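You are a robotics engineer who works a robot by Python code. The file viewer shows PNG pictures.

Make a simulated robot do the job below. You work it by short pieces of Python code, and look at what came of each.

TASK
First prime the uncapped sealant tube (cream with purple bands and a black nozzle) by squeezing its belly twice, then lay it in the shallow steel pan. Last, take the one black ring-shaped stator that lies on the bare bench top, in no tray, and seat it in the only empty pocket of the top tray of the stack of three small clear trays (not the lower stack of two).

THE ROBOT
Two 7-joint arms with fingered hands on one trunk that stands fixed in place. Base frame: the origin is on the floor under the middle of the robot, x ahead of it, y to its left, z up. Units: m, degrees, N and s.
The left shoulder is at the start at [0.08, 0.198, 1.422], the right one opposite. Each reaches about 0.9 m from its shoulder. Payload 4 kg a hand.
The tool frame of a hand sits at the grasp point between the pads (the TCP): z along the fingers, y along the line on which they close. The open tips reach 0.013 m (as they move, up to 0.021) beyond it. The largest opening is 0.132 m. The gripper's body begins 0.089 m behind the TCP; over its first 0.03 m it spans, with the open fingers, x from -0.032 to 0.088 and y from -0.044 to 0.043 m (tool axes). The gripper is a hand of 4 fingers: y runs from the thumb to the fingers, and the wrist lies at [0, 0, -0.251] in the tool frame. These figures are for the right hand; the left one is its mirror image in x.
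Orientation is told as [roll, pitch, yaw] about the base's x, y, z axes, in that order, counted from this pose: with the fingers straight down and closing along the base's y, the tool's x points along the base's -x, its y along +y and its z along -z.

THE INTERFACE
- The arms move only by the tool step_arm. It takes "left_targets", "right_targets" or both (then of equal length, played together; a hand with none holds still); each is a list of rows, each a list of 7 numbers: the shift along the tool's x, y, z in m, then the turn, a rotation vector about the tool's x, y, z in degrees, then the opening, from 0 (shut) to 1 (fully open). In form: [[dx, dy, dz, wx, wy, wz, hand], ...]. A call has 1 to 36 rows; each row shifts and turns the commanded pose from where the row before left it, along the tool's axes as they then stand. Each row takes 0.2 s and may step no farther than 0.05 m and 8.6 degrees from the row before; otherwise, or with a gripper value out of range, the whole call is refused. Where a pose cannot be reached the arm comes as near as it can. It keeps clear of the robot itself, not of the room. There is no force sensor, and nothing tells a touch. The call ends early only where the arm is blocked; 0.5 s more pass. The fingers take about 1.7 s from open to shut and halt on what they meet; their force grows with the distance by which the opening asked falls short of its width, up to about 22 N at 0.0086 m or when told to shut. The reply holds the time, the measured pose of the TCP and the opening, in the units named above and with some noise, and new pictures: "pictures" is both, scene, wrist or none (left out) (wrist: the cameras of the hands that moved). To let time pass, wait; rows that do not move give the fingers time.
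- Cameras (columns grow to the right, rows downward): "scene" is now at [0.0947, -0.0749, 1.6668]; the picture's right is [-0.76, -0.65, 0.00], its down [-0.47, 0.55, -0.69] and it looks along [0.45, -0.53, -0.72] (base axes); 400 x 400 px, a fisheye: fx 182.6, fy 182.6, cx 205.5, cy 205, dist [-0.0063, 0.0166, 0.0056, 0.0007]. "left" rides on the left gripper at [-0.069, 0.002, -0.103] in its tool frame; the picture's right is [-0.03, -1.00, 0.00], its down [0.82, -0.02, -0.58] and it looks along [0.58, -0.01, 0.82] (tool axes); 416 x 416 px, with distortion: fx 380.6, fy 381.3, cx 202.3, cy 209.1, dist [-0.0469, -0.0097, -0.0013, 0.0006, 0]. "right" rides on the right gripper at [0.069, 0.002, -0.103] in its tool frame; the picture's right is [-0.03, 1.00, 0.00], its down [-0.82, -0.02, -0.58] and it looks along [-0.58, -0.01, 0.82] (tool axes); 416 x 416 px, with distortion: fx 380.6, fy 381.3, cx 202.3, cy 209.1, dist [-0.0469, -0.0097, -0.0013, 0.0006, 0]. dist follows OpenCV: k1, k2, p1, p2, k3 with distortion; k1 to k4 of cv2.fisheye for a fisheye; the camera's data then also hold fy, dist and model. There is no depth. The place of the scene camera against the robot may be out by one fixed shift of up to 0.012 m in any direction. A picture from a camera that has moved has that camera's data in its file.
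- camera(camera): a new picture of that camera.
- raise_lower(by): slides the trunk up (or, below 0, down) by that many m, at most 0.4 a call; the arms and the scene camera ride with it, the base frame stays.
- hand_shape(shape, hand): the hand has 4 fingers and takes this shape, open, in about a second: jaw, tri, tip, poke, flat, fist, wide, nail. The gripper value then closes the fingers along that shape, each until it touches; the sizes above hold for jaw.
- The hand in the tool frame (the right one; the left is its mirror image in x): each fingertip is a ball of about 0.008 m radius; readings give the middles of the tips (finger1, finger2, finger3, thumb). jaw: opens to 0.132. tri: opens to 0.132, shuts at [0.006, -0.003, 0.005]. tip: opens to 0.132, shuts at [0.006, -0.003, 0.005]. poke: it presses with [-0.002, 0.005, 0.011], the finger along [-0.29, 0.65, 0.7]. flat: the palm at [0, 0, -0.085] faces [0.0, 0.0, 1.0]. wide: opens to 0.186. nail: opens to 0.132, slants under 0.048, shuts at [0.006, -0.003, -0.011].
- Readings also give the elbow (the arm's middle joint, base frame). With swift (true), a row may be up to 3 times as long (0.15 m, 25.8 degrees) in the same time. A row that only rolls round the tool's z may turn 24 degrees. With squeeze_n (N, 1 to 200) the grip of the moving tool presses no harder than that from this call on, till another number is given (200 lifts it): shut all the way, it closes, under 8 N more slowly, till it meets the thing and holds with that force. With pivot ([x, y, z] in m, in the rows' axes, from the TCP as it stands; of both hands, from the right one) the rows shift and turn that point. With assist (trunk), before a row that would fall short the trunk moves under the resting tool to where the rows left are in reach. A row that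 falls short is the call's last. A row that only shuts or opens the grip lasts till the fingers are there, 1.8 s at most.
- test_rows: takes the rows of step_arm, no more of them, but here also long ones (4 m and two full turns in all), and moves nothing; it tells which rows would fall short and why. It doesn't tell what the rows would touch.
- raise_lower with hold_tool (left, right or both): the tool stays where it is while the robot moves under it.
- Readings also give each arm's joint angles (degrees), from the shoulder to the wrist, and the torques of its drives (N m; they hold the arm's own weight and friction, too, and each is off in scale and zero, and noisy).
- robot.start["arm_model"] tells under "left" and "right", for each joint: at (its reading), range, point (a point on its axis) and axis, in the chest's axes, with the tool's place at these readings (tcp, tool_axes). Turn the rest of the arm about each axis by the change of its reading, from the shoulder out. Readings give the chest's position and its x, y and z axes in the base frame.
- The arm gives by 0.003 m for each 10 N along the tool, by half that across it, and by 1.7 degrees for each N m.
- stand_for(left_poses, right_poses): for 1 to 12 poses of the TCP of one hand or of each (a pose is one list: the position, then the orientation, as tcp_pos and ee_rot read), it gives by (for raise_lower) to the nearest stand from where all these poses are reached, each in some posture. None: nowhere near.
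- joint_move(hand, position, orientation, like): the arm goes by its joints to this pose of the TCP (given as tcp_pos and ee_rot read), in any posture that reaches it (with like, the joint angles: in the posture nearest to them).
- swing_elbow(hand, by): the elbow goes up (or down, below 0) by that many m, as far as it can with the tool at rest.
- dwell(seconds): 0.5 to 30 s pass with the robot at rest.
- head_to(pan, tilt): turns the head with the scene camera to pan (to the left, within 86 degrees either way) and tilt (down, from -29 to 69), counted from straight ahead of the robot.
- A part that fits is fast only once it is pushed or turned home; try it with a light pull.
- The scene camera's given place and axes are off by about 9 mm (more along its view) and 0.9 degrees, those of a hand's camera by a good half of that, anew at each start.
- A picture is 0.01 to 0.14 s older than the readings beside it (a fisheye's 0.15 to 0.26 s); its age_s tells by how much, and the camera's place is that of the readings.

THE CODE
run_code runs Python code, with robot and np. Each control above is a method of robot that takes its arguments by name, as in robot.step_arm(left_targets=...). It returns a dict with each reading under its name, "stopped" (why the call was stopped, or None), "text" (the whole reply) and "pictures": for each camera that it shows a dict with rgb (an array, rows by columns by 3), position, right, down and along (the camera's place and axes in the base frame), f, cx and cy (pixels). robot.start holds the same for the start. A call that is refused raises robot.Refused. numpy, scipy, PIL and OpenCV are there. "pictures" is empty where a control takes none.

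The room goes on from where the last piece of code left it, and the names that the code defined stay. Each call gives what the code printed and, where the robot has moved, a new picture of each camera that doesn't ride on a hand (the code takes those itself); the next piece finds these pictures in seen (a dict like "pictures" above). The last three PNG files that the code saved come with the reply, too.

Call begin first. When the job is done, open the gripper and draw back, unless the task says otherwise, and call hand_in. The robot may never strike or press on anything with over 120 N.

Request:
begin()

```text
The code runs in /workdir/runs/start0.
time_s: 0.0
left_tcp_pos: [0.3159, 0.0384, 1.0477]
left_ee_rot: [0.0, 0.0, 0.0]
left_opening: 0.1318
left_shape: jaw
left_fingertips: [[-0.018, 0.0741, 0.0053], [0.0173, 0.0737, 0.0052], [0.018, -0.0743, 0.0049], [-0.0181, -0.074, 0.0055]]
left_joint angles: [-34.1, -48.6, 81.8, 84.1, 108.6, 160.9, -127.3]
left_joint torques: [-1.44, 3.87, 10.0, 6.55, 0.03, 0.07, -0.03]
left_elbow: [0.0748, 0.1986, 1.1893]
right_tcp_pos: [0.3738, -0.2674, 1.0246]
right_ee_rot: [0.0, 0.0, 0.0]
right_opening: 0.132
right_shape: jaw
right_fingertips: [[0.0183, 0.0744, 0.0043], [-0.0182, 0.0742, 0.0043], [-0.0175, -0.0739, 0.005], [0.0177, -0.0738, 0.0059]]
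right_joint angles: [13.3, -41.3, 74.3, 83.2, 111.9, 157.3, 8.6]
right_joint torques: [0.03, 3.9, 9.58, 6.11, -0.04, 0.07, -0.08]
right_elbow: [0.0928, -0.1985, 1.1744]
trunk travel left (down, up): [-0.832, 0.008]
chest position: [0.0008, -0.0016, 1.4229]
chest axes: [[1.0, 0.0, -0.0009], [0.0, 1.0, 0.0004], [0.0009, -0.0004, 1.0]]
head pan, tilt: [-49.6, 46.1]
at 0 s; pictures: scene
```

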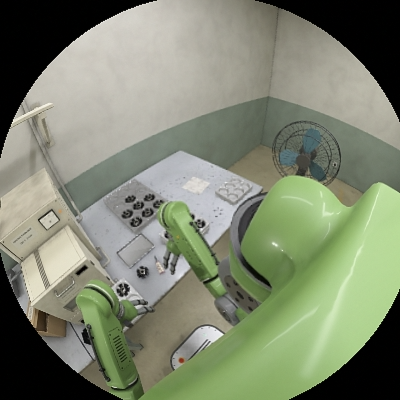

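```python
import numpy as np, cv2
from PIL import Image
print({k:(v if k not in('pictures',) else None) for k,v in robot.start.items()})
for k,v in robot.start['pictures'].items():
    print(k,{a:b for a,b in v.items() if a!='rgb'})
def save(p,name,s=2):
    im=Image.fromarray(p['rgb']); im=im.resize((int(im.width*s),int(im.height*s)),Image.LANCZOS); im.save(name)
r=robot.head_to(pan=-15,tilt=50)
print(r['text'])
save(r['pictures']['scene'],'a.png',2.5)
l=robot.camera(camera='left'); save(l['pictures']['left'],'l.png')
l=robot.camera(camera='right'); save(l['pictures']['right'],'r.png')
```

```text
{'stopped': None, 'text': 'time_s: 0.0\nleft_tcp_pos: [0.3159, 0.0384, 1.0477]\nleft_ee_rot: [0.0, 0.0, 0.0]\nleft_opening: 0.1318\nleft_shape: jaw\nleft_fingertips: [[-0.018, 0.0741, 0.0053], [0.0173, 0.0737, 0.0052], [0.018, -0.0743, 0.0049], [-0.0181, -0.074, 0.0055]]\nleft_joint angles: [-34.1, -48.6, 81.8, 84.1, 108.6, 160.9, -127.3]\nleft_joint torques: [-1.44, 3.87, 10.0, 6.55, 0.03, 0.07, -0.03]\nleft_elbow: [0.0748, 0.1986, 1.1893]\nright_tcp_pos: [0.3738, -0.2674, 1.0246]\nright_ee_rot: [0.0, 0.0, 0.0]\nright_opening: 0.132\nright_shape: jaw\nright_fingertips: [[0.0183, 0.0744, 0.0043], [-0.0182, 0.0742, 0.0043], [-0.0175, -0.0739, 0.005], [0.0177, -0.0738, 0.0059]]\nright_joint angles: [13.3, -41.3, 74.3, 83.2, 111.9, 157.3, 8.6]\nright_joint torques: [0.03, 3.9, 9.58, 6.11, -0.04, 0.07, -0.08]\nright_elbow: [0.0928, -0.1985, 1.1744]\ntrunk travel left (down, up): [-0.832, 0.008]\nchest position: [0.0008, -0.0016, 1.4229]\nchest axes: [[1.0, 0.0, -0.0009], [0.0, 1.0, 0.0004], [0.0009, -0.0004, 1.0]]\nhead pan, tilt: [-49.6, 46.1]', 'time_s': 0.0, 'left_tcp_pos': [0.3159, 0.0384, 1.0477], 'left_ee_rot': [0.0, 0.0, 0.0], 'left_opening': 0.1318, 'left_shape': 'jaw', 'left_fingertips':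 [[-0.018, 0.0741, 0.0053], [0.0173, 0.0737, 0.0052], [0.018, -0.0743, 0.0049], [-0.0181, -0.074, 0.0055]], 'left_joint angles': [-34.1, -48.6, 81.8, 84.1, 108.6, 160.9, -127.3], 'left_joint torques': [-1.44, 3.87, 10.0, 6.55, 0.03, 0.07, -0.03], 'left_elbow': [0.0748, 0.1986, 1.1893], 'right_tcp_pos': [0.3738, -0.2674, 1.0246], 'right_ee_rot': [0.0, 0.0, 0.0], 'right_opening': 0.132, 'right_shape': 'jaw', 'right_fingertips': [[0.0183, 0.0744, 0.0043], [-0.0182, 0.0742, 0.0043], [-0.0175, -0.0739, 0.005], [0.0177, -0.0738, 0.0059]], 'right_joint angles': [13.3, -41.3, 74.3, 83.2, 111.9, 157.3, 8.6], 'right_joint torques': [0.03, 3.9, 9.58, 6.11, -0.04, 0.07, -0.08], 'right_elbow': [0.0928, -0.1985, 1.1744], 'trunk travel left (down, up)': [-0.832, 0.008], 'chest position': [0.0008, -0.0016, 1.4229], 'chest axes': [[1.0, 0.0, -0.0009], [0.0, 1.0, 0.0004], [0.0009, -0.0004, 1.0]], 'head pan, tilt': [-49.6, 46.1], 'pictures': None, 'arm_model': {'left': {'at': [-34.15, -48.6, 81.77, 84.12, 108.59, 160.9, -127.26], 'range': [[-107.0, 107.0], [-66.0, 124.0], [-26.0, 95.0], [2.0, 147.0], [-164.0, 164.0], [-164.0, 164.0], [-172.0, 172.0]], 'point': [[0.0787, 0.1981, 0.1002], [0.0788, 0.198, 0.0001], [-0.0254, 0.2687, -0.111], [0.0757, 0.2002, -0.2318], [0.1612, 0.1422, -0.2189], [0.3137, 0.0387, -0.1237], [0.3138, 0.0387, -0.1937]], 'axis': [[-0.0009, 0.0004, 1.0], [-0.5613, -0.8276, -0.0002], [-0.5613, -0.8276, -0.0002], [-0.5613, -0.8276, -0.0002], [-0.7351, 0.4987, -0.4593], [-0.5248, 0.6893, 0.4994], [-0.0009, 0.0004, 1.0]], 'slides': [False, False, False, False, False, False, False], 'tcp': [0.3139, 0.0386, -0.375], 'tool_axes': [[-1.0, -0.0001, -0.0009], [-0.0001, 1.0, -0.0004], [0.0009, -0.0004, -1.0]]}, 'right': {'at': [13.27, -41.28, 74.3, 83.19, 111.91, 157.27, 8.64],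 'range': [[-107.0, 107.0], [-66.0, 124.0], [-26.0, 95.0], [2.0, 147.0], [-164.0, 164.0], [-164.0, 164.0], [-172.0, 172.0]], 'point': [[0.0787, -0.197, 0.1003], [0.0788, -0.197, 0.0003], [-0.029, -0.1717, -0.126], [0.0896, -0.1996, -0.2471], [0.1904, -0.2234, -0.2362], [0.3715, -0.2661, -0.1444], [0.3715, -0.2661, -0.2144]], 'axis': [[0.0009, -0.0004, -1.0], [-0.2295, -0.9733, 0.0001], [-0.2295, -0.9733, 0.0001], [-0.2295, -0.9733, 0.0001], [0.8728, -0.2057, 0.4425], [0.8567, 0.1299, -0.4992], [0.0012, -0.0002, -1.0]], 'slides': [False, False, False, False, False, False, False], 'tcp': [0.3718, -0.2661, -0.3957], 'tool_axes': [[-1.0, 0.0001, -0.0012], [0.0001, 1.0, -0.0002], [0.0012, -0.0002, -1.0]]}}}
scene {'position': array([ 0.0947, -0.0749,  1.6668]), 'right': array([-7.614e-01, -6.483e-01,  4.000e-04]), 'down': array([-0.4677,  0.5489, -0.6928]), 'along': array([ 0.4489, -0.5277, -0.7211]), 'f': 182.6, 'cx': 205.5, 'cy': 205.0, 'fy': 182.6, 'dist': array([-0.0063,  0.0166,  0.0056,  0.0007]), 'model': 'fisheye', 'age_s': 0.211}
right {'position': array([ 0.306 , -0.2641,  1.1297]), 'right': array([0.025 , 0.9997, 0.001 ]), 'down': array([ 0.8168, -0.021 ,  0.5766]), 'along': array([ 0.5765, -0.0137, -0.817 ]), 'f': 380.6, 'cx': 202.3, 'cy': 209.1, 'fy': 381.3, 'dist': array([-0.0469, -0.0097, -0.0013,  0.0006,  0.    ]), 'model': 'radial', 'age_s': 0.097}
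left {'position': array([0.3847, 0.0389, 1.1504]), 'right': array([ 2.500e-02, -9.997e-01, -2.000e-04]), 'down': array([-0.8151, -0.0204,  0.579 ]), 'along': array([-0.5788, -0.0143, -0.8153]), 'f': 380.6, 'cx': 202.3, 'cy': 209.1, 'fy': 381.3, 'dist': array([-0.0469, -0.0097, -0.0013,  0.0006,  0.    ]), 'model': 'radial', 'age_s': 0.074}
time_s: 1.4
left_tcp_pos: [0.3156, 0.0385, 1.048]
left_ee_rot: [0.0, 0.1, 0.0]
left_opening: 0.1318
left_shape: jaw
left_fingertips: [[-0.018, 0.0741, 0.0053], [0.0173, 0.0737, 0.0052], [0.018, -0.0743, 0.0049], [-0.0181, -0.074, 0.0055]]
left_joint angles: [-34.1, -48.7, 82.0, 84.0, 108.5, 161.0, -127.3]
left_joint torques: [-1.46, 4.04, 10.02, 6.79, -0.04, 0.06, 0.1]
left_elbow: [0.074, 0.2002, 1.1931]
right_tcp_pos: [0.3735, -0.2674, 1.0245]
right_ee_rot: [0.1, 0.1, 0.0]
right_opening: 0.132
right_shape: jaw
right_fingertips: [[0.0183, 0.0744, 0.0043], [-0.0182, 0.0742, 0.0043], [-0.0175, -0.0739, 0.005], [0.0177, -0.0738, 0.0059]]
right_joint angles: [13.3, -41.3, 74.3, 83.1, 111.9, 157.3, 8.6]
right_joint torques: [0.07, 4.25, 9.81, 6.23, -0.06, 0.01, -0.1]
right_elbow: [0.0928, -0.1985, 1.1744]
trunk travel left (down, up): [-0.832, 0.008]
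chest position: [0.0008, -0.0016, 1.4229]
chest axes: [[1.0, 0.0, -0.0009], [0.0, 1.0, 0.0004], [0.0009, -0.0004, 1.0]]
head pan, tilt: [-15.1, 50.0]
at 1 s; pictures: scene, a.png, l.png, r.png
```

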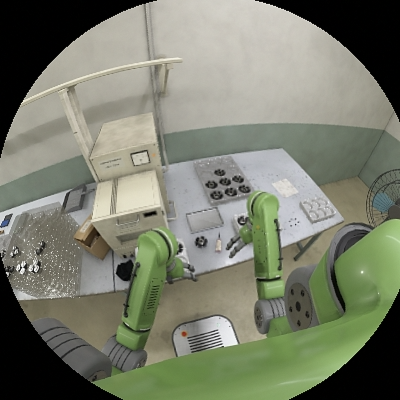

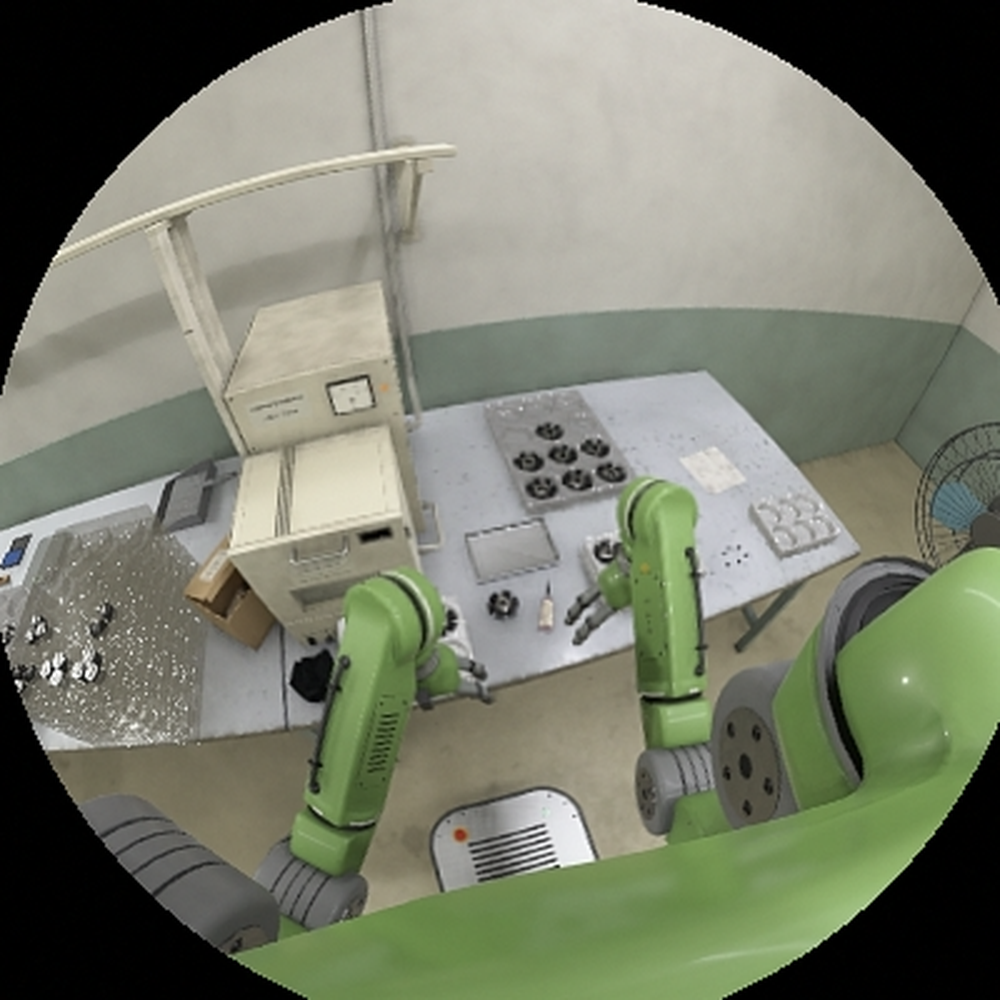

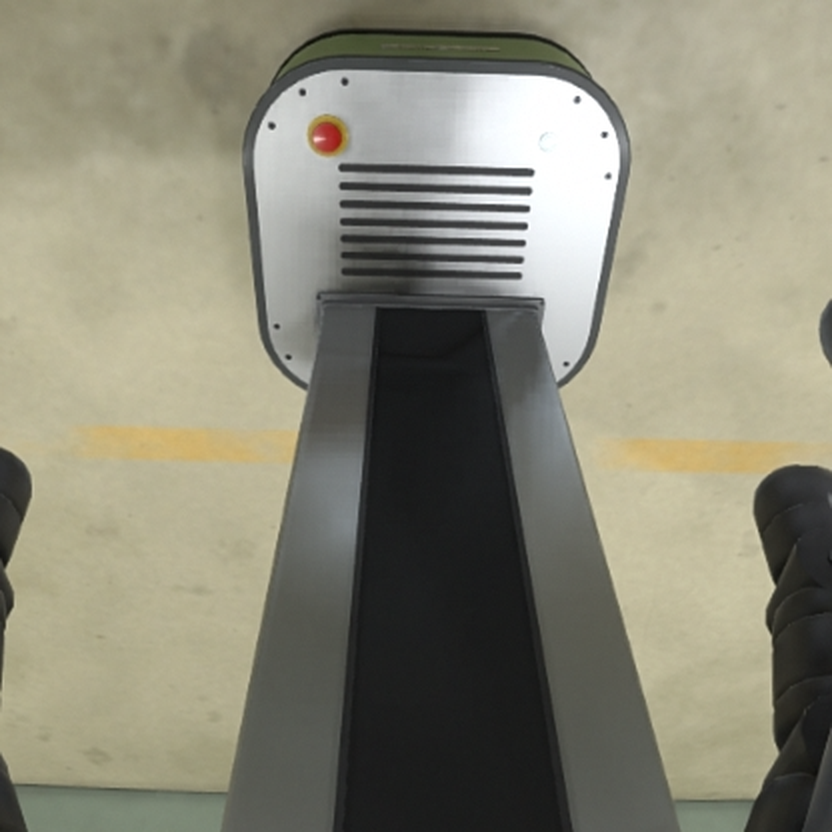

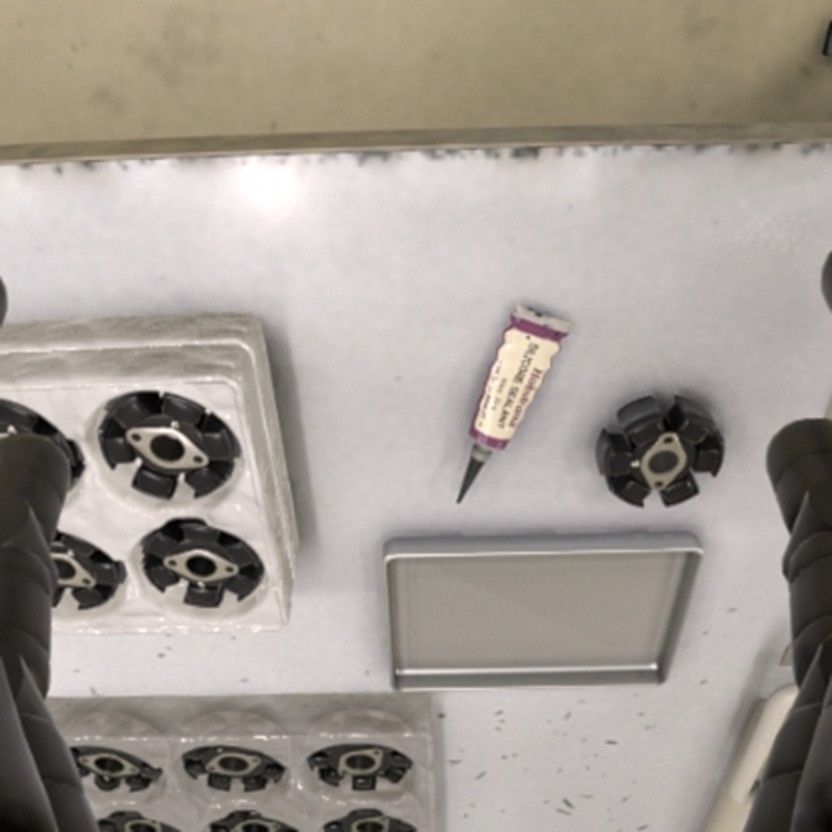

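```python
from scipy.spatial.transform import Rotation as Rot
import pickle
R0=np.diag([-1.,1,-1])
def Rm(rpy): return Rot.from_euler('xyz',rpy,degrees=True).as_matrix()@R0
def rpy_of(R): return Rot.from_matrix(R@R0.T).as_euler('xyz',degrees=True)
def ray(p,uv):
    K=np.array([[p['f'],0,p['cx']],[0,p['fy'],p['cy']],[0,0,1]])
    pts=np.array(uv,float).reshape(-1,1,2)
    if p['model']=='fisheye': n=cv2.fisheye.undistortPoints(pts,K,np.array(p['dist']).reshape(4,1))
    else: n=cv2.undistortPoints(pts,K,np.array(p['dist']))
    n=n.reshape(-1,2)
    d=n[:,:1]*p['right']+n[:,1:]*p['down']+p['along']
    d/=np.linalg.norm(d,axis=1,keepdims=True)
    return d if len(d)>1 else d[0]
def onz(p,uv,z):
    d=ray(p,uv); t=(z-p['position'][2])/d[...,2]
    return p['position']+d*np.asarray(t)[...,None]
def proj(p,X):
    X=np.array(X,float).reshape(-1,3)-p['position']
    c=np.stack([X@p['right'],X@p['down'],X@p['along']],1)
    K=np.array([[p['f'],0,p['cx']],[0,p['fy'],p['cy']],[0,0,1]])
    if p['model']=='fisheye': u,_=cv2.fisheye.projectPoints(c.reshape(-1,1,3),np.zeros(3),np.zeros(3),K,np.array(p['dist']))
    else: u,_=cv2.projectPoints(c,np.zeros(3),np.zeros(3),K,np.array(p['dist']))
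    return u.reshape(-1,2)
def tri(obs):
    A=np.zeros((3,3));b=np.zeros(3)
    for p,uv in obs:
        d=ray(p,uv);M=np.eye(3)-np.outer(d,d);A+=M;b+=M@p['position']
    X=np.linalg.solve(A,b)
    return X,[np.round(proj(p,X)[0]-uv,1) for p,uv in obs]
state={}
cmd={}
def upd(r):
    for k,v in r.items():
        if k not in('pictures','text'): state[k]=v
    return r
upd(r)
cmd['right']=[np.array(robot.start['right_tcp_pos']),Rm([0,0,0]),1.0]
cmd['left']=[np.array(robot.start['left_tcp_pos']),Rm([0,0,0]),1.0]
def rows_to(p0,Ra,p1,Rb,g,step=0.03,ang=6):
    rv=Rot.from_matrix(Ra.T@Rb).as_rotvec()
    n=int(max(1,np.ceil(np.linalg.norm(p1-p0)/step),np.ceil(np.degrees(np.linalg.norm(rv))/ang)))
    rows=[];R=Ra.copy()
    for i in range(n):
        d=R.T@((p1-p0)/n)
        rows.append([*map(float,d),*map(float,np.degrees(rv/n)),float(g)])
        R=R@Rot.from_rotvec(rv/n).as_matrix()
    return rows
def brief(r,h):
    print(h,'t',r['time_s'],'pos',r[h+'_tcp_pos'],'rot',r[h+'_ee_rot'],'open',r[h+'_opening'],'stopped',r['stopped'],'q',r[h+'_joint angles'],'chest z',r['chest position'][2])
def go(h,pos=None,rpy=None,g=None,step=0.03,ang=6,pics='wrist',test=False,**kw):
    p0,Ra,g0=cmd[h]
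    p1=p0 if pos is None else np.array(pos,float)
    Rb=Ra if rpy is None else (Rm(rpy) if np.array(rpy).size==3 else np.array(rpy))
    g=g0 if g is None else g
    rows=rows_to(p0,Ra,p1,Rb,g,step,ang)
    if test:
        t=robot.test_rows(**{h+'_targets':rows[:36]}); print(t['text']); return t
    for i in range(0,len(rows),36):
        last=i+36>=len(rows)
        k=dict(kw)
        if last and pics!='none': k['pictures']=pics
        r=robot.step_arm(**{h+'_targets':rows[i:i+36]},**k); upd(r)
        if r['stopped']: break
    cmd[h]=[p1,Rb,g]
    e=np.linalg.norm(np.array(r[h+'_tcp_pos'])-p1)
    if r['stopped'] or e>0.004:
        print('!!! off',e); print(r['text'])
    brief(r,h)
    return r
def resync(h):
    cmd[h][0]=np.array(state[h+'_tcp_pos']); cmd[h][1]=Rm(state[h+'_ee_rot'])
P={}
def snap(h,name,s=2):
    r=robot.camera(camera=h); P[name]=r['pictures'][h]; save(P[name],name+'.png',s); return P[name]
snap('right','r0')
r=go('right',[0.3738,-0.38,1.05])
snap('right','r1')
```

```text
right t 2.8 pos [0.3728, -0.3796, 1.0512] rot [0.1, 0.1, 0.0] open 0.132 stopped None q [31.9, -35.6, 83.8, 66.5, 115.6, 153.1, -6.3] chest z 1.4301
at 3 s; pictures: scene, r0.png, r1.png
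```

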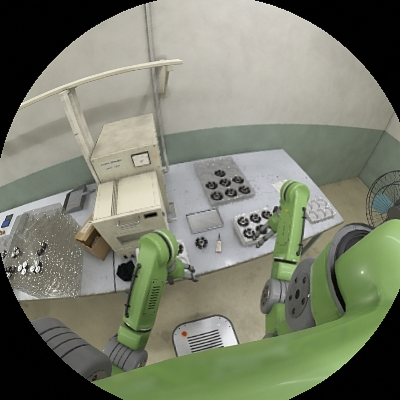

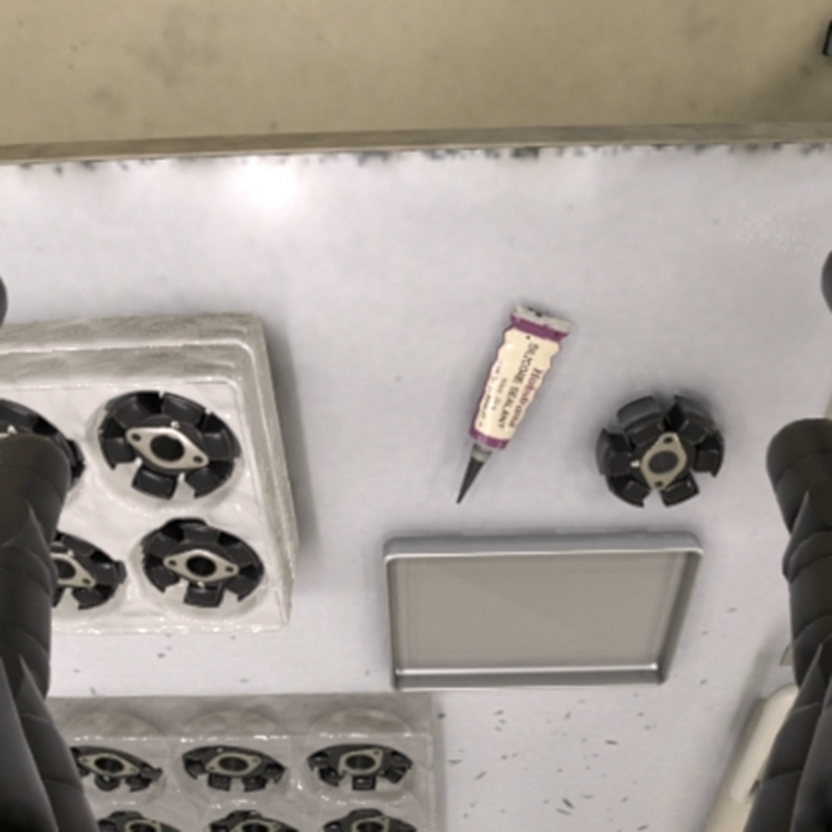

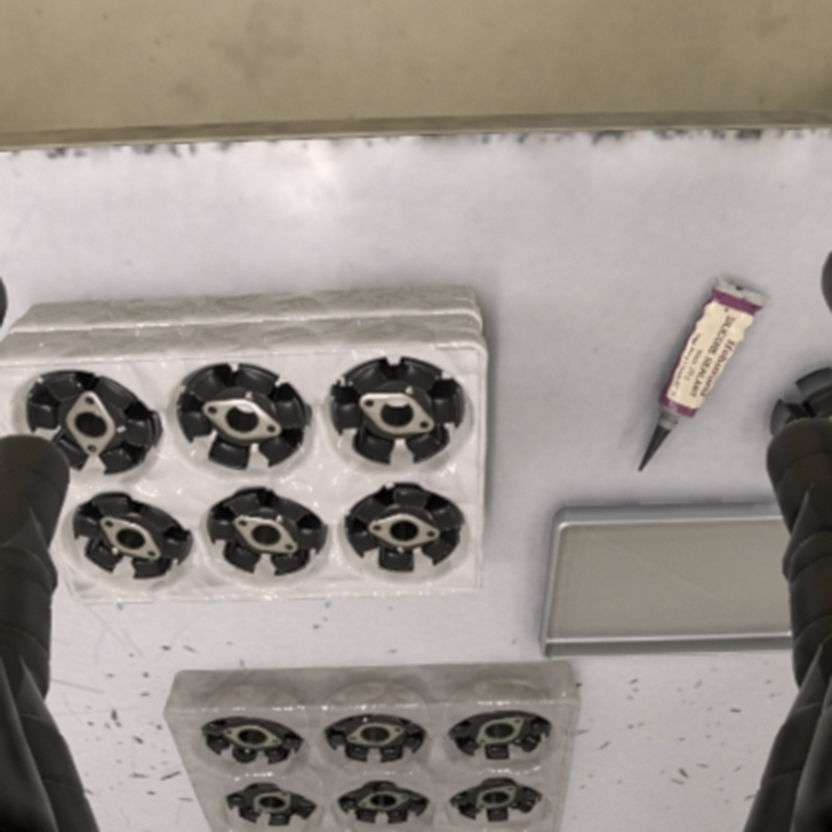

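```python
def px(u,v,s=2): return np.array([(u+0.5)/s-0.5,(v+0.5)/s-0.5])
a,b=P['r0'],P['r1']
for n,u0,u1 in [('tip',(459,502),(641,470)),('tailL',(517,305),(721,277)),('tailR',(572,321),(769,295)),('hole',(167,448),(397,414)),('hole2',(202,565),(404,530)),('speck',(163,654),(327,618)),('pan near',(392,541),(560,511)),('panfar',(396,688),(545,654))]:
    print(n,tri([(a,px(*u0)),(b,px(*u1))]))
r=go('left',[0.25,0.25,1.08],pics='none')
r=robot.head_to(pan=0,tilt=55); upd(r)
P['s1']=r['pictures']['scene']
Image.fromarray(P['s1']['rgb'][120:300,100:320]).resize((1100,900),Image.LANCZOS).save('s1.png')
```

```text
tip (array([ 0.60353741, -0.23954396,  0.79178034]), [array([-0.2, -0.5]), array([0.1, 0.5])])
tailL (array([ 0.48170248, -0.21122536,  0.77914394]), [array([-0.2, -1.4]), array([0.1, 1.2])])
tailR (array([ 0.4926795 , -0.18187901,  0.77835826]), [array([-0.1, -0.7]), array([0.1, 0.6])])
hole (array([ 0.53098657, -0.387927  ,  0.82961298]), [array([-0.1, -0.6]), array([0.1, 0.6])])
hole2 (array([ 0.6164203 , -0.38656068,  0.82673454]), [array([-0.1, -0.5]), array([0.1, 0.5])])
speck (array([ 0.74033207, -0.44564914,  0.78957176]), [array([-0.3, -1.7]), array([0.3, 1.6])])
pan near (array([ 0.65637144, -0.28109346,  0.76915581]), [array([-0.1, -0.4]), array([0.1, 0.3])])
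panfar (array([ 0.78843839, -0.28278893,  0.78676474]), [array([-0.2, -0.8]), array([0.2, 0.8])])
!!! off 0.08492096325407526
time_s: 4.4
left_tcp_pos: [0.2754, 0.17, 1.0671]
left_ee_rot: [-0.1, -0.3, 0.0]
left_opening: 0.1318
left_shape: jaw
left_fingertips: [[-0.018, 0.0741, 0.0053], [0.0173, 0.0737, 0.0052], [0.018, -0.0743, 0.0049], [-0.0181, -0.074, 0.0055]]
left_joint angles: [-7.9, -67.6, 77.2, 108.3, 107.9, 161.7, -154.3]
left_joint torques: [-1.46, -0.58, 8.23, 6.46, -0.04, 0.16, 0.11]
left_elbow: [-0.0091, 0.2093, 1.2062]
left hand out of reach, approached as far as the arm can: row 6 (row 6: joint 2, 6 at its end (1 is at the shoulder); short by 0.029 m and 0.0 degrees)
right_tcp_pos: [0.3729, -0.3786, 1.0513]
right_ee_rot: [0.0, 0.1, 0.0]
right_opening: 0.132
right_shape: jaw
right_fingertips: [[0.0183, 0.0744, 0.0043], [-0.0182, 0.0742, 0.0043], [-0.0175, -0.0739, 0.005], [0.0177, -0.0738, 0.0059]]
right_joint angles: [31.8, -35.6, 84.0, 66.4, 115.4, 153.3, -6.3]
right_joint torques: [0.28, 5.42, 10.53, 6.28, 0.04, -0.04, -0.12]
right_elbow: [0.1253, -0.2265, 1.2071]
left joints allow a turn about the tool's z of: [10.0, -320.0]
trunk travel left (down, up): [-0.84, 0.0]
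chest position: [0.0007, -0.0004, 1.4285]
chest axes: [[1.0, 0.0, -0.0005], [0.0, 1.0, 0.0003], [0.0005, -0.0003, 1.0]]
head pan, tilt: [-15.1, 50.0]
left t 4.4 pos [0.2754, 0.17, 1.0671] rot [-0.1, -0.3, 0.0] open 0.1318 stopped None q [-7.9, -67.6, 77.2, 108.3, 107.9, 161.7, -154.3] chest z 1.4285
at 6 s; pictures: scene, s1.png
```

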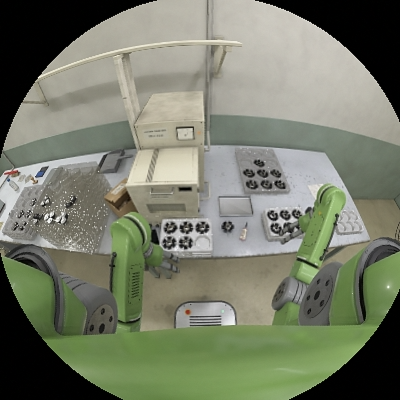

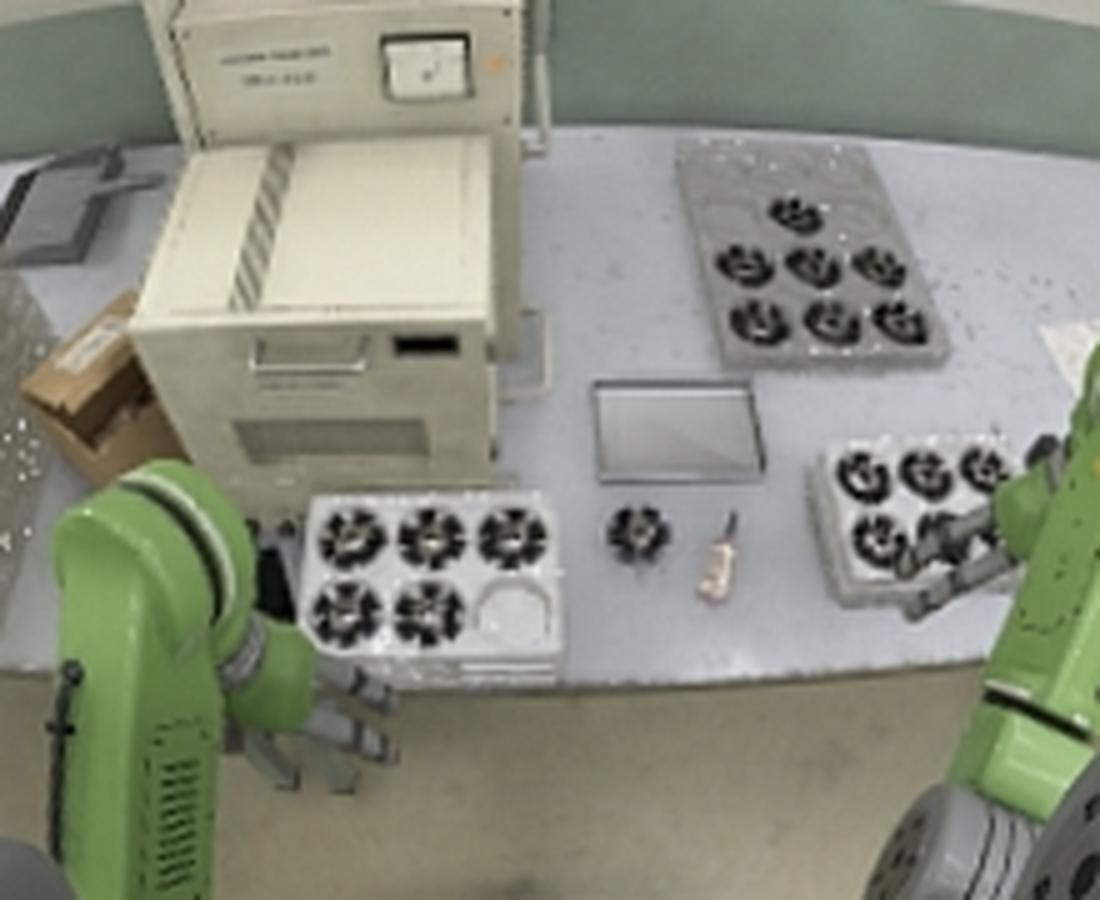

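```python
resync('left')
s=P['s1']
def sp(u,v): return np.array([100+(u+0.5)/5-0.5,120+(v+0.5)/5-0.5])
for n,u,z in [('pocket',(514,614),0.85),('stator',(638,533),0.79),('tube',(720,565),0.785),('panNL',(598,482),0.79),('panFR',(750,380),0.79),('mach bottom R',(490,480),0.78),('trayFL',(315,495),0.85),('trayNR',(562,655),0.85)]:
    print(n,onz(s,sp(*u),z))
for z in (1.0,1.05,1.1,1.15): print(onz(s,sp(488,315),z))
go('left',[0.30,0.33,1.07],test=True)
print(robot.stand_for(right_poses=[[0.53,-0.22,0.785,0,0,0],[0.70,-0.2,0.80,0,0,0],[0.57,-0.12,0.785,0,0,0],[0.48,0.0,0.85,0,0,0],[0.48,0.0,0.95,0,0,0]])['text'])
```

```text
pocket [0.46392841 0.01449578 0.85      ]
stator [ 0.58415883 -0.11795132  0.79      ]
tube [ 0.54617769 -0.2058317   0.785     ]
panNL [ 0.64929532 -0.07695516  0.79      ]
panFR [ 0.79476309 -0.27187581  0.79      ]
mach bottom R [0.65821423 0.04430869 0.78      ]
trayFL [0.59558232 0.22455386 0.85      ]
trayNR [ 0.42156456 -0.03083657  0.85      ]
[0.71021031 0.03977688 1.        ]
[0.66526562 0.03671617 1.05      ]
[0.62032093 0.03365546 1.1       ]
[0.57537625 0.03059475 1.15      ]
left hand would fall short: row 2, 3, 4, 5, 6 (row 2: the arm would meet the robot's body; short by 0.007 m and 0.0 degrees; no clear posture reaches the last pose from here; it does with the tool turned by [11.0, -11.0, 0.0] degrees about the base axes; with assist the robot looks for a place from which the rows are in reach)
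left fingertips at the last pose, as now bent (base frame): [[0.317, 0.405, 1.063], [0.281, 0.405, 1.063], [0.281, 0.257, 1.063], [0.317, 0.257, 1.063]]
by: None
at 6 s; pictures: scene
```

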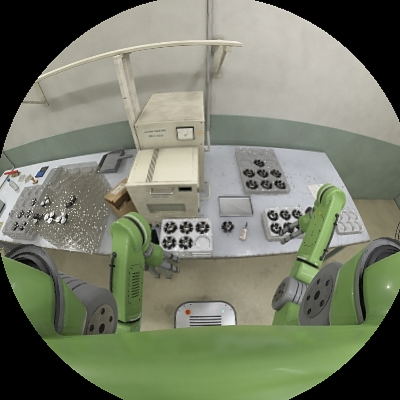

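```python
for pose in [[0.53,-0.22,0.785,0,0,0],[0.70,-0.2,0.80,0,0,0],[0.68,-0.2,0.80,0,0,90],[0.68,-0.2,0.80,0,0,-90],[0.68,-0.2,0.80,0,-15,0],[0.57,-0.12,0.785,0,0,0],[0.48,0.0,0.85,0,0,0],[0.48,0.0,0.95,0,0,0]]:
    print(pose,robot.stand_for(right_poses=[pose])['text'])
go('left',[0.33,0.25,1.06],test=True)
go('left',[0.34,0.35,1.06],[0,0,20],test=True)
go('left',[0.34,0.35,1.06],[0,0,-20],test=True)
```

```text
[0.53, -0.22, 0.785, 0, 0, 0] by: -0.2
[0.7, -0.2, 0.8, 0, 0, 0] by: None
[0.68, -0.2, 0.8, 0, 0, 90] by: -0.3
[0.68, -0.2, 0.8, 0, 0, -90] by: -0.3
[0.68, -0.2, 0.8, 0, -15, 0] by: -0.4
[0.57, -0.12, 0.785, 0, 0, 0] by: -0.3
[0.48, 0.0, 0.85, 0, 0, 0] by: -0.1
[0.48, 0.0, 0.95, 0, 0, 0] by: 0.0
left hand would fall short: row 3, 4 (row 3: the arm would meet the robot's body; short by 0.013 m and 0.0 degrees; no clear posture reaches the last pose from here; it does with the tool turned by [15.0, 0.0, 0.0] degrees about the base axes; with assist the robot looks for a place from which the rows are in reach)
left fingertips at the last pose, as now bent (base frame): [[0.346, 0.324, 1.053], [0.31, 0.324, 1.053], [0.31, 0.176, 1.053], [0.346, 0.176, 1.054]]
left hand would fall short: row 2, 3, 4, 5, 6, 7 (row 2: the arm would meet the robot's body; short by 0.005 m and 0.0 degrees; no clear posture reaches the last pose from here; it does with the tool turned by [5.0, -14.0, 0.0] degrees about the base axes; with assist the robot looks for a place from which the rows are in reach)
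left fingertips at the last pose, as now bent (base frame): [[0.33, 0.426, 1.053], [0.296, 0.414, 1.053], [0.347, 0.275, 1.053], [0.381, 0.287, 1.053]]
left hand would fall short: row 2, 3, 4, 5, 6, 7 (row 2: the arm would meet the robot's body; short by 0.005 m and 0.0 degrees; no clear posture reaches the last pose from here; it does with the tool turned by [14.0, -5.0, 0.0] degrees about the base axes; with assist the robot looks for a place from which the rows are in reach)
left fingertips at the last pose, as now bent (base frame): [[0.381, 0.414, 1.053], [0.347, 0.426, 1.053], [0.296, 0.287, 1.053], [0.33, 0.275, 1.053]]
at 6 s; pictures: scene
```

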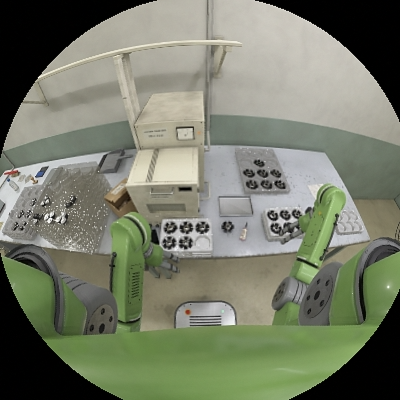

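```python
print(onz(P['r0'],[px(10,165),px(400,152),px(800,143)],0.778))
print(onz(P['r0'],[px(10,146),px(400,133),px(800,124)],0.745))
print(onz(s,[sp(20,672),sp(300,680),sp(600,688),sp(950,660)],0.778))
for pos,rpy in [([0.25,0.50,1.10],[30,0,0]),([0.25,0.55,1.12],[35,0,0]),([0.22,0.60,1.12],[45,0,0])]:
    go('left',pos,rpy,test=True)
```

```text
[[ 0.40484358 -0.44998717  0.778     ]
 [ 0.40521729 -0.26848605  0.778     ]
 [ 0.40422109 -0.08531552  0.778     ]]
[[ 0.40470113 -0.46449457  0.745     ]
 [ 0.40531568 -0.2686357   0.745     ]
 [ 0.40415894 -0.07091277  0.745     ]]
[[ 0.39985896  0.56770862  0.778     ]
 [ 0.41566523  0.23557809  0.778     ]
 [ 0.41223313 -0.0712876   0.778     ]
 [ 0.42374183 -0.45719404  0.778     ]]
left hand would fall short: row 1, 4, 5, 6, 7, 8, 9, 10, 11, 12 (row 1: joint 2, 6 at its end (1 is at the shoulder); short by 0.01 m and 1.0 degrees; another posture of the arm reaches the last pose; with assist the robot looks for a place from which the rows are in reach)
left fingertips at the last pose, as now bent (base frame): [[0.267, 0.567, 1.13], [0.231, 0.567, 1.13], [0.231, 0.439, 1.056], [0.267, 0.439, 1.056]]
left hand would fall short: row 1, 4, 5, 6, 7, 8, 9, 10, 11, 12, 13 (row 1: joint 2, 6 at its end (1 is at the shoulder); short by 0.02 m and 2.0 degrees; another posture of the arm reaches the last pose; with assist the robot looks for a place from which the rows are in reach)
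left fingertips at the last pose, as now bent (base frame): [[0.267, 0.614, 1.156], [0.231, 0.614, 1.156], [0.231, 0.493, 1.071], [0.267, 0.493, 1.071]]
left hand would fall short: row 1, 4, 5, 6, 7, 8, 9, 10, 11, 12, 13, 14, 15 (row 1: joint 2, 6 at its end (1 is at the shoulder); short by 0.02 m and 2.0 degrees; another posture of the arm reaches the last pose; with assist the robot looks for a place from which the rows are in reach)
left fingertips at the last pose, as now bent (base frame): [[0.237, 0.657, 1.166], [0.201, 0.657, 1.166], [0.201, 0.552, 1.062], [0.237, 0.552, 1.062]]
at 6 s; pictures: scene
```

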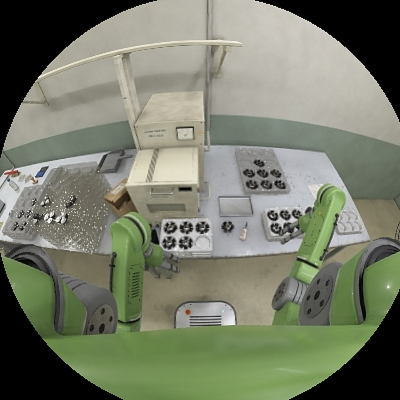

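```python
def path_rows(h,wps,step=0.03,ang=6):
    p0,Ra,g=cmd[h]; rows=[]
    for w in wps:
        p1=np.array(w[0],float); Rb=Rm(w[1]) if np.array(w[1]).size==3 else w[1]
        if len(w)>2: g=w[2]
        rows+=rows_to(p0,Ra,p1,Rb,g,step,ang); p0,Ra=p1,Rb
    return rows,[p0,Ra,g]
def testp(h,wps,step=0.045,ang=8):
    rows,_=path_rows(h,wps,step,ang)
    print(len(rows),robot.test_rows(**{h+'_targets':rows[:36]})['text'])
def gop(h,wps,step=0.03,ang=6,**kw):
    rows,c=path_rows(h,wps,step,ang)
    for i in range(0,len(rows),36):
        r=robot.step_arm(**{h+'_targets':rows[i:i+36]},**kw); upd(r)
        if r['stopped'] or 'out of reach' in r['text']: break
    cmd[h]=c
    e=np.linalg.norm(np.array(r[h+'_tcp_pos'])-c[0])
    if r['stopped'] or e>0.004: print('!!! off',e); print(r['text'])
    brief(r,h); return r
testp('left',[([0.42,0.17,1.03],[0,0,0]),([0.42,0.35,1.03],[0,0,20]),([0.24,0.56,1.05],[10,0,60])])
testp('left',[([0.42,0.17,1.03],[0,0,0]),([0.42,0.35,1.05],[0,0,20]),([0.22,0.62,1.10],[0,-25,70])])
```

```text
15 every row is in reach
left fingertips at the last pose, as now bent (base frame): [[0.184, 0.613, 1.056], [0.166, 0.582, 1.056], [0.292, 0.509, 1.03], [0.31, 0.54, 1.03]]
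17 every row is in reach
left fingertips at the last pose, as now bent (base frame): [[0.155, 0.663, 1.101], [0.144, 0.632, 1.085], [0.283, 0.582, 1.086], [0.294, 0.613, 1.101]]
at 6 s; pictures: scene
```

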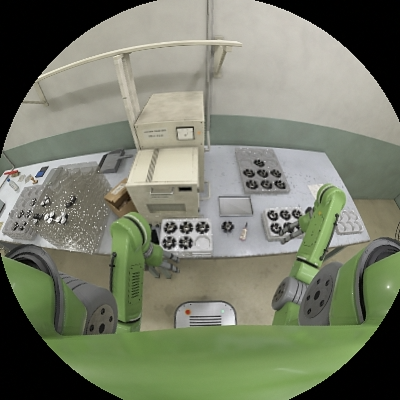

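```python
r=gop('left',[([0.42,0.17,1.03],[0,0,0]),([0.42,0.35,1.05],[0,0,20]),([0.20,0.62,1.10],[0,-25,72])])
testp('right',[([0.40,-0.12,1.03],[0,0,0]),([0.38,0.02,1.03],[0,0,0])])
r=go('right',[0.40,-0.12,1.03]); snap('right','r2')
r=go('right',[0.38,0.02,1.03]); snap('right','r3')
```

```text
left t 11.3 pos [0.1987, 0.6196, 1.0965] rot [-0.4, -24.6, 72.0] open 0.1318 stopped None q [75.3, -27.4, 70.0, 82.6, 137.6, 125.4, -136.7] chest z 1.4291
10 every row is in reach
right fingertips at the last pose, as now bent (base frame): [[0.361, 0.095, 1.027], [0.397, 0.095, 1.027], [0.397, -0.053, 1.027], [0.361, -0.053, 1.027]]
!!! off 0.19389332118461428
time_s: 12.5
left_tcp_pos: [0.1986, 0.6206, 1.0967]
left_ee_rot: [-0.3, -24.7, 72.0]
left_opening: 0.1318
left_shape: jaw
left_fingertips: [[-0.018, 0.0741, 0.0053], [0.0173, 0.0737, 0.0052], [0.018, -0.0743, 0.0049], [-0.0181, -0.074, 0.0055]]
left_joint angles: [75.3, -27.0, 69.8, 82.9, 137.2, 126.0, -137.1]
left_joint torques: [-1.16, 7.11, 10.31, 7.15, 0.03, -0.21, 0.03]
left_elbow: [0.0972, 0.2604, 1.1781]
right_tcp_pos: [0.3803, -0.3122, 1.0463]
right_ee_rot: [-0.4, 0.1, 0.0]
right_opening: 0.132
right_shape: jaw
right_fingertips: [[0.0183, 0.0744, 0.0043], [-0.0182, 0.0742, 0.0043], [-0.0175, -0.0739, 0.005], [0.0177, -0.0738, 0.0059]]
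right_joint angles: [20.6, -41.9, 84.2, 72.9, 114.4, 153.9, 4.0]
right_joint torques: [0.13, 5.13, 10.25, 5.8, 0.03, 0.04, -0.18]
right_elbow: [0.1032, -0.2055, 1.2025]
right joints allow a turn about the tool's z of: [170.0, -10.0]
trunk travel left (down, up): [-0.838, 0.002]
chest position: [0.0007, -0.0014, 1.4269]
chest axes: [[1.0, 0.0, -0.001], [0.0, 1.0, 0.0], [0.001, 0.0, 1.0]]
head pan, tilt: [0.0, 55.0]
stopped in row 4 (right hand): the arm was blocked (arm near the robot's body); the commanded pose is now the measured one
right t 12.5 pos [0.3803, -0.3122, 1.0463] rot [-0.4, 0.1, 0.0] open 0.132 stopped stopped in row 4 (right hand): the arm was blocked (arm near the robot's body); the commanded pose is now the measured one q [20.6, -41.9, 84.2, 72.9, 114.4, 153.9, 4.0] chest z 1.4269
!!! off 0.33176016939952274
time_s: 13.5
left_tcp_pos: [0.1977, 0.619, 1.097]
left_ee_rot: [-0.4, -24.6, 72.0]
left_opening: 0.1318
left_shape: jaw
left_fingertips: [[-0.018, 0.0741, 0.0053], [0.0173, 0.0737, 0.0052], [0.018, -0.0743, 0.0049], [-0.0181, -0.074, 0.0055]]
left_joint angles: [75.3, -28.0, 71.5, 81.8, 137.6, 125.5, -136.7]
left_joint torques: [-1.38, 6.97, 10.87, 6.93, -0.09, -0.12, -0.03]
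left_elbow: [0.0954, 0.2589, 1.1794]
right_tcp_pos: [0.3787, -0.3114, 1.0454]
right_ee_rot: [-0.4, 0.2, 0.0]
right_opening: 0.132
right_shape: jaw
right_fingertips: [[0.0183, 0.0744, 0.0043], [-0.0182, 0.0742, 0.0043], [-0.0175, -0.0739, 0.005], [0.0177, -0.0738, 0.0059]]
right_joint angles: [20.6, -40.9, 82.5, 74.4, 112.1, 156.6, 1.7]
right_joint torques: [-0.62, 4.48, 10.1, 6.31, -0.1, 0.09, -0.14]
right_elbow: [0.1067, -0.2072, 1.1967]
right hand out of reach, approached as far as the arm can: row 2 (row 2: the arm would meet the robot's body; short by 0.018 m and 0.0 degrees)
right joints allow a turn about the tool's z of: [170.0, -10.0]
trunk travel left (down, up): [-0.833, 0.007]
chest position: [0.0009, 0.0002, 1.4246]
chest axes: [[1.0, 0.0, -0.0008], [0.0, 1.0, -0.0004], [0.0008, 0.0004, 1.0]]
head pan, tilt: [0.0, 55.0]
stopped in row 2 (right hand): the arm was blocked (arm near the robot's body); the commanded pose is now the measured one
right t 13.5 pos [0.3787, -0.3114, 1.0454] rot [-0.4, 0.2, 0.0] open 0.132 stopped stopped in row 2 (right hand): the arm was blocked (arm near the robot's body); the commanded pose is now the measured one q [20.6, -40.9, 82.5, 74.4, 112.1, 156.6, 1.7] chest z 1.4246
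at 14 s; pictures: scene, r2.png, r3.png
```

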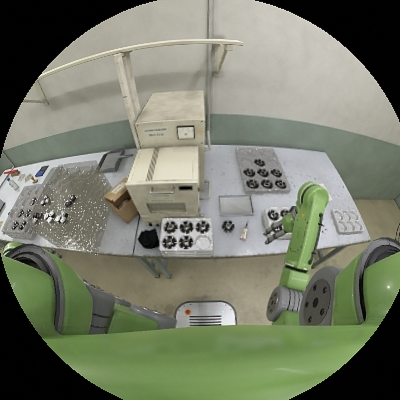

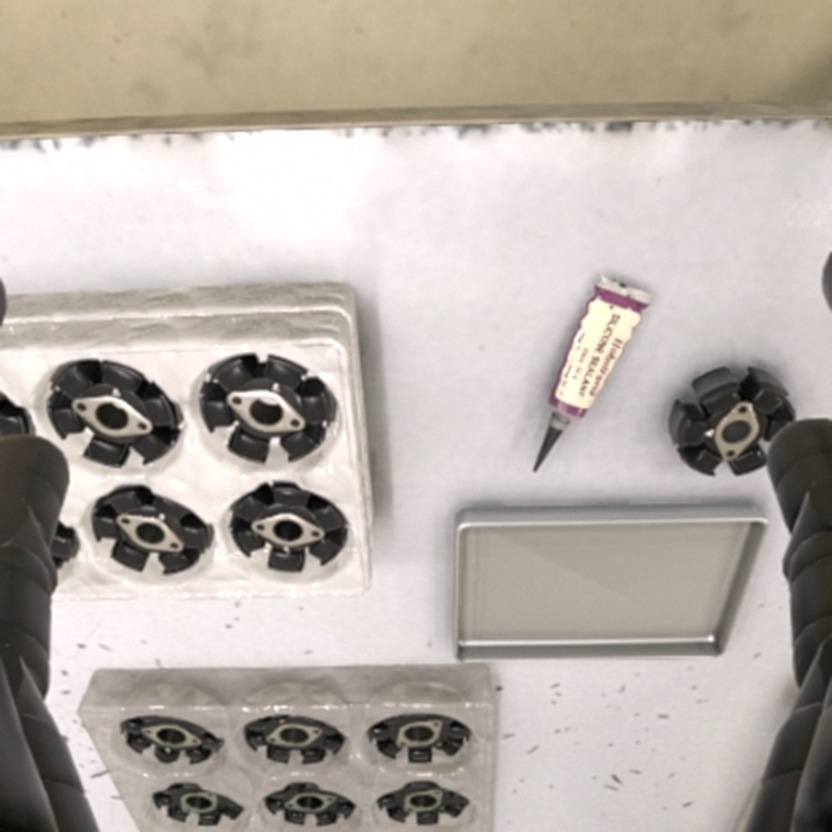

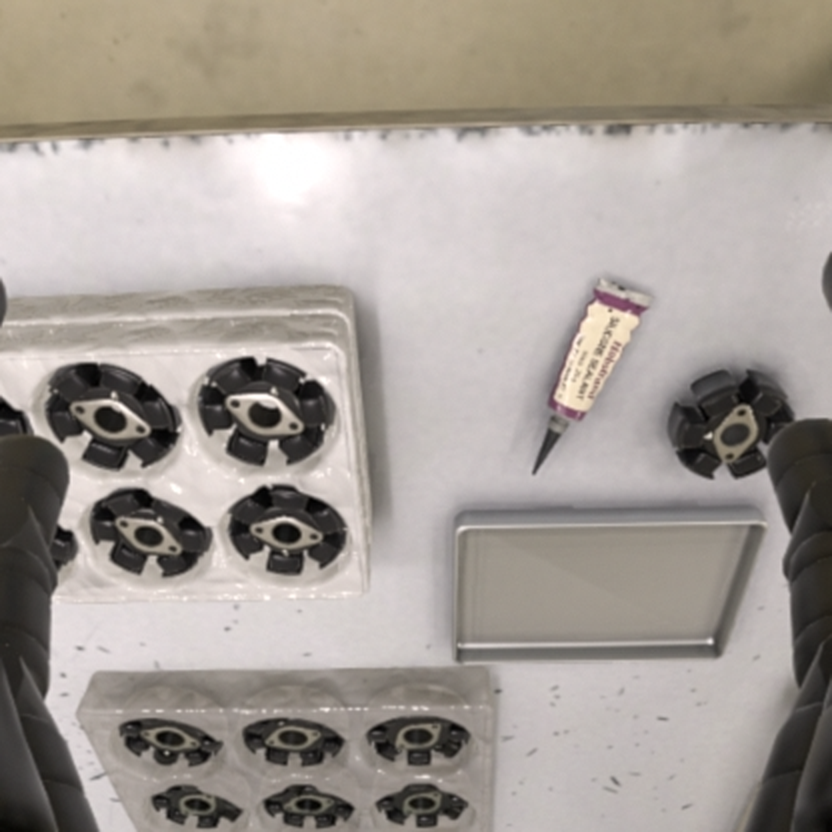

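```python
class Halt(Exception): pass
def gop(h,wps,step=0.03,ang=6,tol=0.006,**kw):
    rows,c=path_rows(h,wps,step,ang)
    for i in range(0,len(rows),36):
        r=robot.step_arm(**{h+'_targets':rows[i:i+36]},**kw); upd(r)
        if r['stopped'] or 'out of reach' in r['text']:
            print(r['text']); resync(h); cmd[h][2]=c[2]; raise Halt()
    cmd[h]=c
    e=np.linalg.norm(np.array(r[h+'_tcp_pos'])-c[0])
    brief(r,h)
    if e>tol: print('!!! off',e)
    return r
def go(h,pos=None,rpy=None,g=None,**kw):
    p0,Ra,g0=cmd[h]
    return gop(h,[(p0 if pos is None else pos,Ra if rpy is None else rpy,g0 if g is None else g)],**kw)
resync('right')
r=go('right',[0.45,-0.31,1.01])
r=go('right',[0.45,-0.16,1.0]); snap('right','r2')
r=go('right',[0.41,0.0,1.0]); snap('right','r3')
```

```text
right t 15.3 pos [0.4496, -0.3089, 1.0113] rot [-0.4, 0.2, 0.0] open 0.132 stopped None q [16.7, -22.6, 72.4, 61.0, 122.8, 143.7, 16.4] chest z 1.4235
right t 17.1 pos [0.4494, -0.1594, 1.0013] rot [-0.6, 0.3, 0.0] open 0.132 stopped None q [-6.1, -23.4, 66.6, 68.8, 120.3, 146.7, 36.8] chest z 1.4233
right t 18.8 pos [0.4092, 0.0014, 0.9999] rot [-0.5, 0.2, 0.0] open 0.132 stopped None q [-31.3, -17.1, 59.3, 71.5, 117.0, 151.0, 58.5] chest z 1.4233
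at 19 s; pictures: scene, r2.png, r3.png
```

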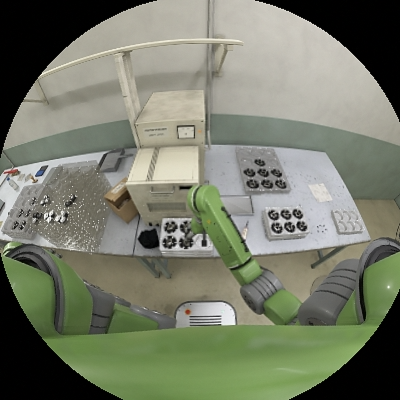

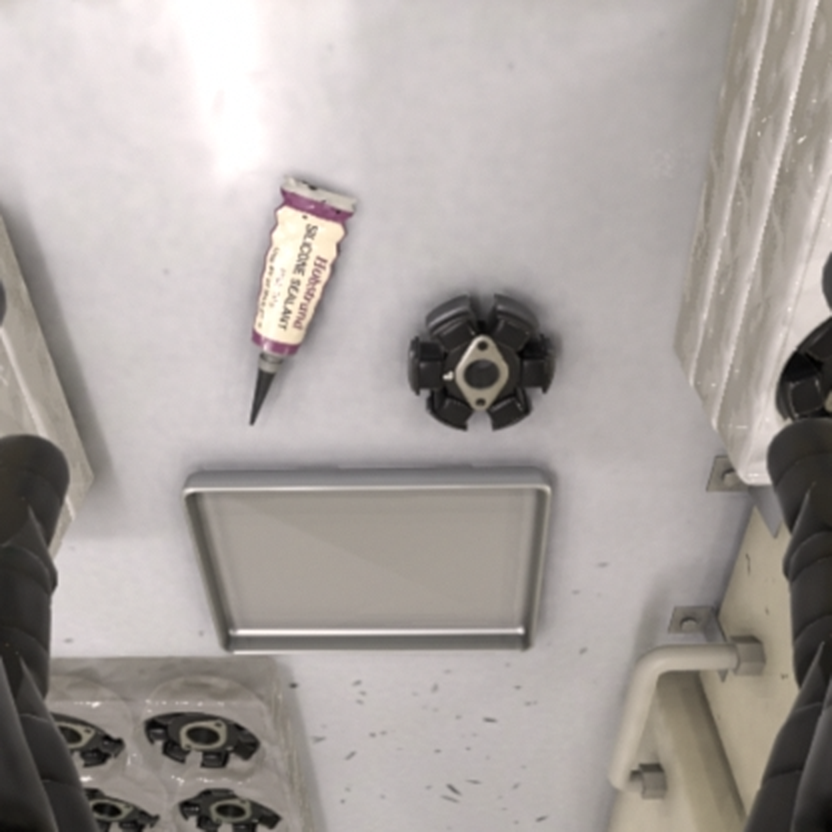

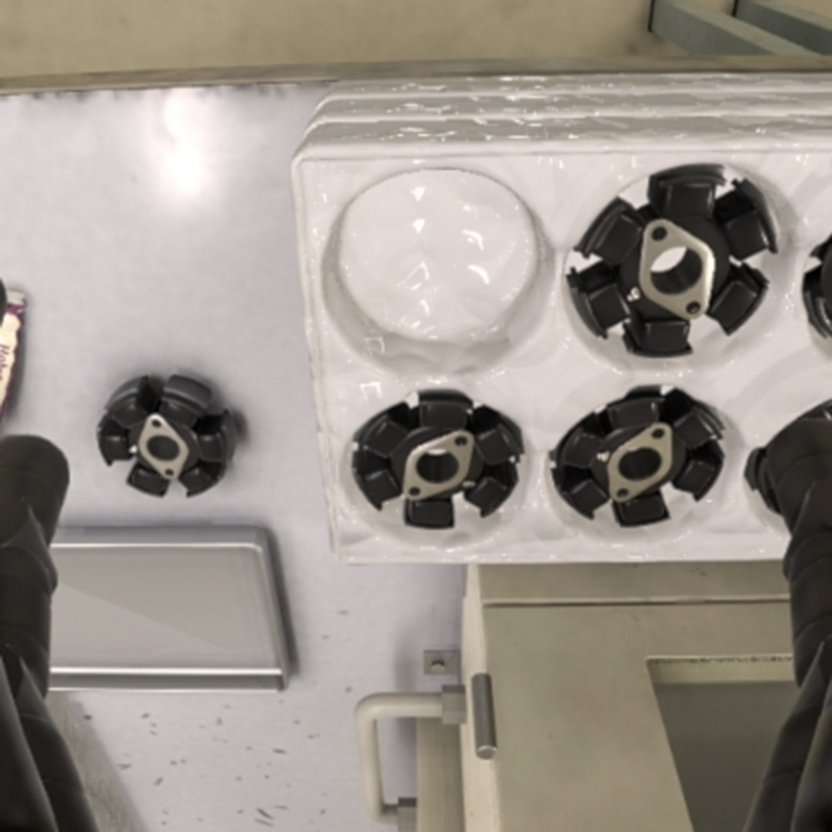

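```python
testp('right',[([0.44,-0.04,0.97],[0,0,50])])
testp('right',[([0.44,-0.04,0.97],[0,0,50]),([0.47,-0.06,0.97],[0,0,90])])
testp('right',[([0.40,0.02,0.96],[0,15,0])])
```

```text
7 every row is in reach
right fingertips at the last pose, as now bent (base frame): [[0.371, -0.006, 0.966], [0.394, 0.022, 0.966], [0.507, -0.074, 0.966], [0.484, -0.101, 0.966]]
12 every row is in reach
right fingertips at the last pose, as now bent (base frame): [[0.395, -0.078, 0.966], [0.395, -0.042, 0.966], [0.543, -0.042, 0.966], [0.543, -0.078, 0.966]]
2 every row is in reach
right fingertips at the last pose, as now bent (base frame): [[0.38, 0.094, 0.961], [0.415, 0.094, 0.951], [0.415, -0.054, 0.951], [0.38, -0.054, 0.961]]
at 19 s; pictures: scene
```

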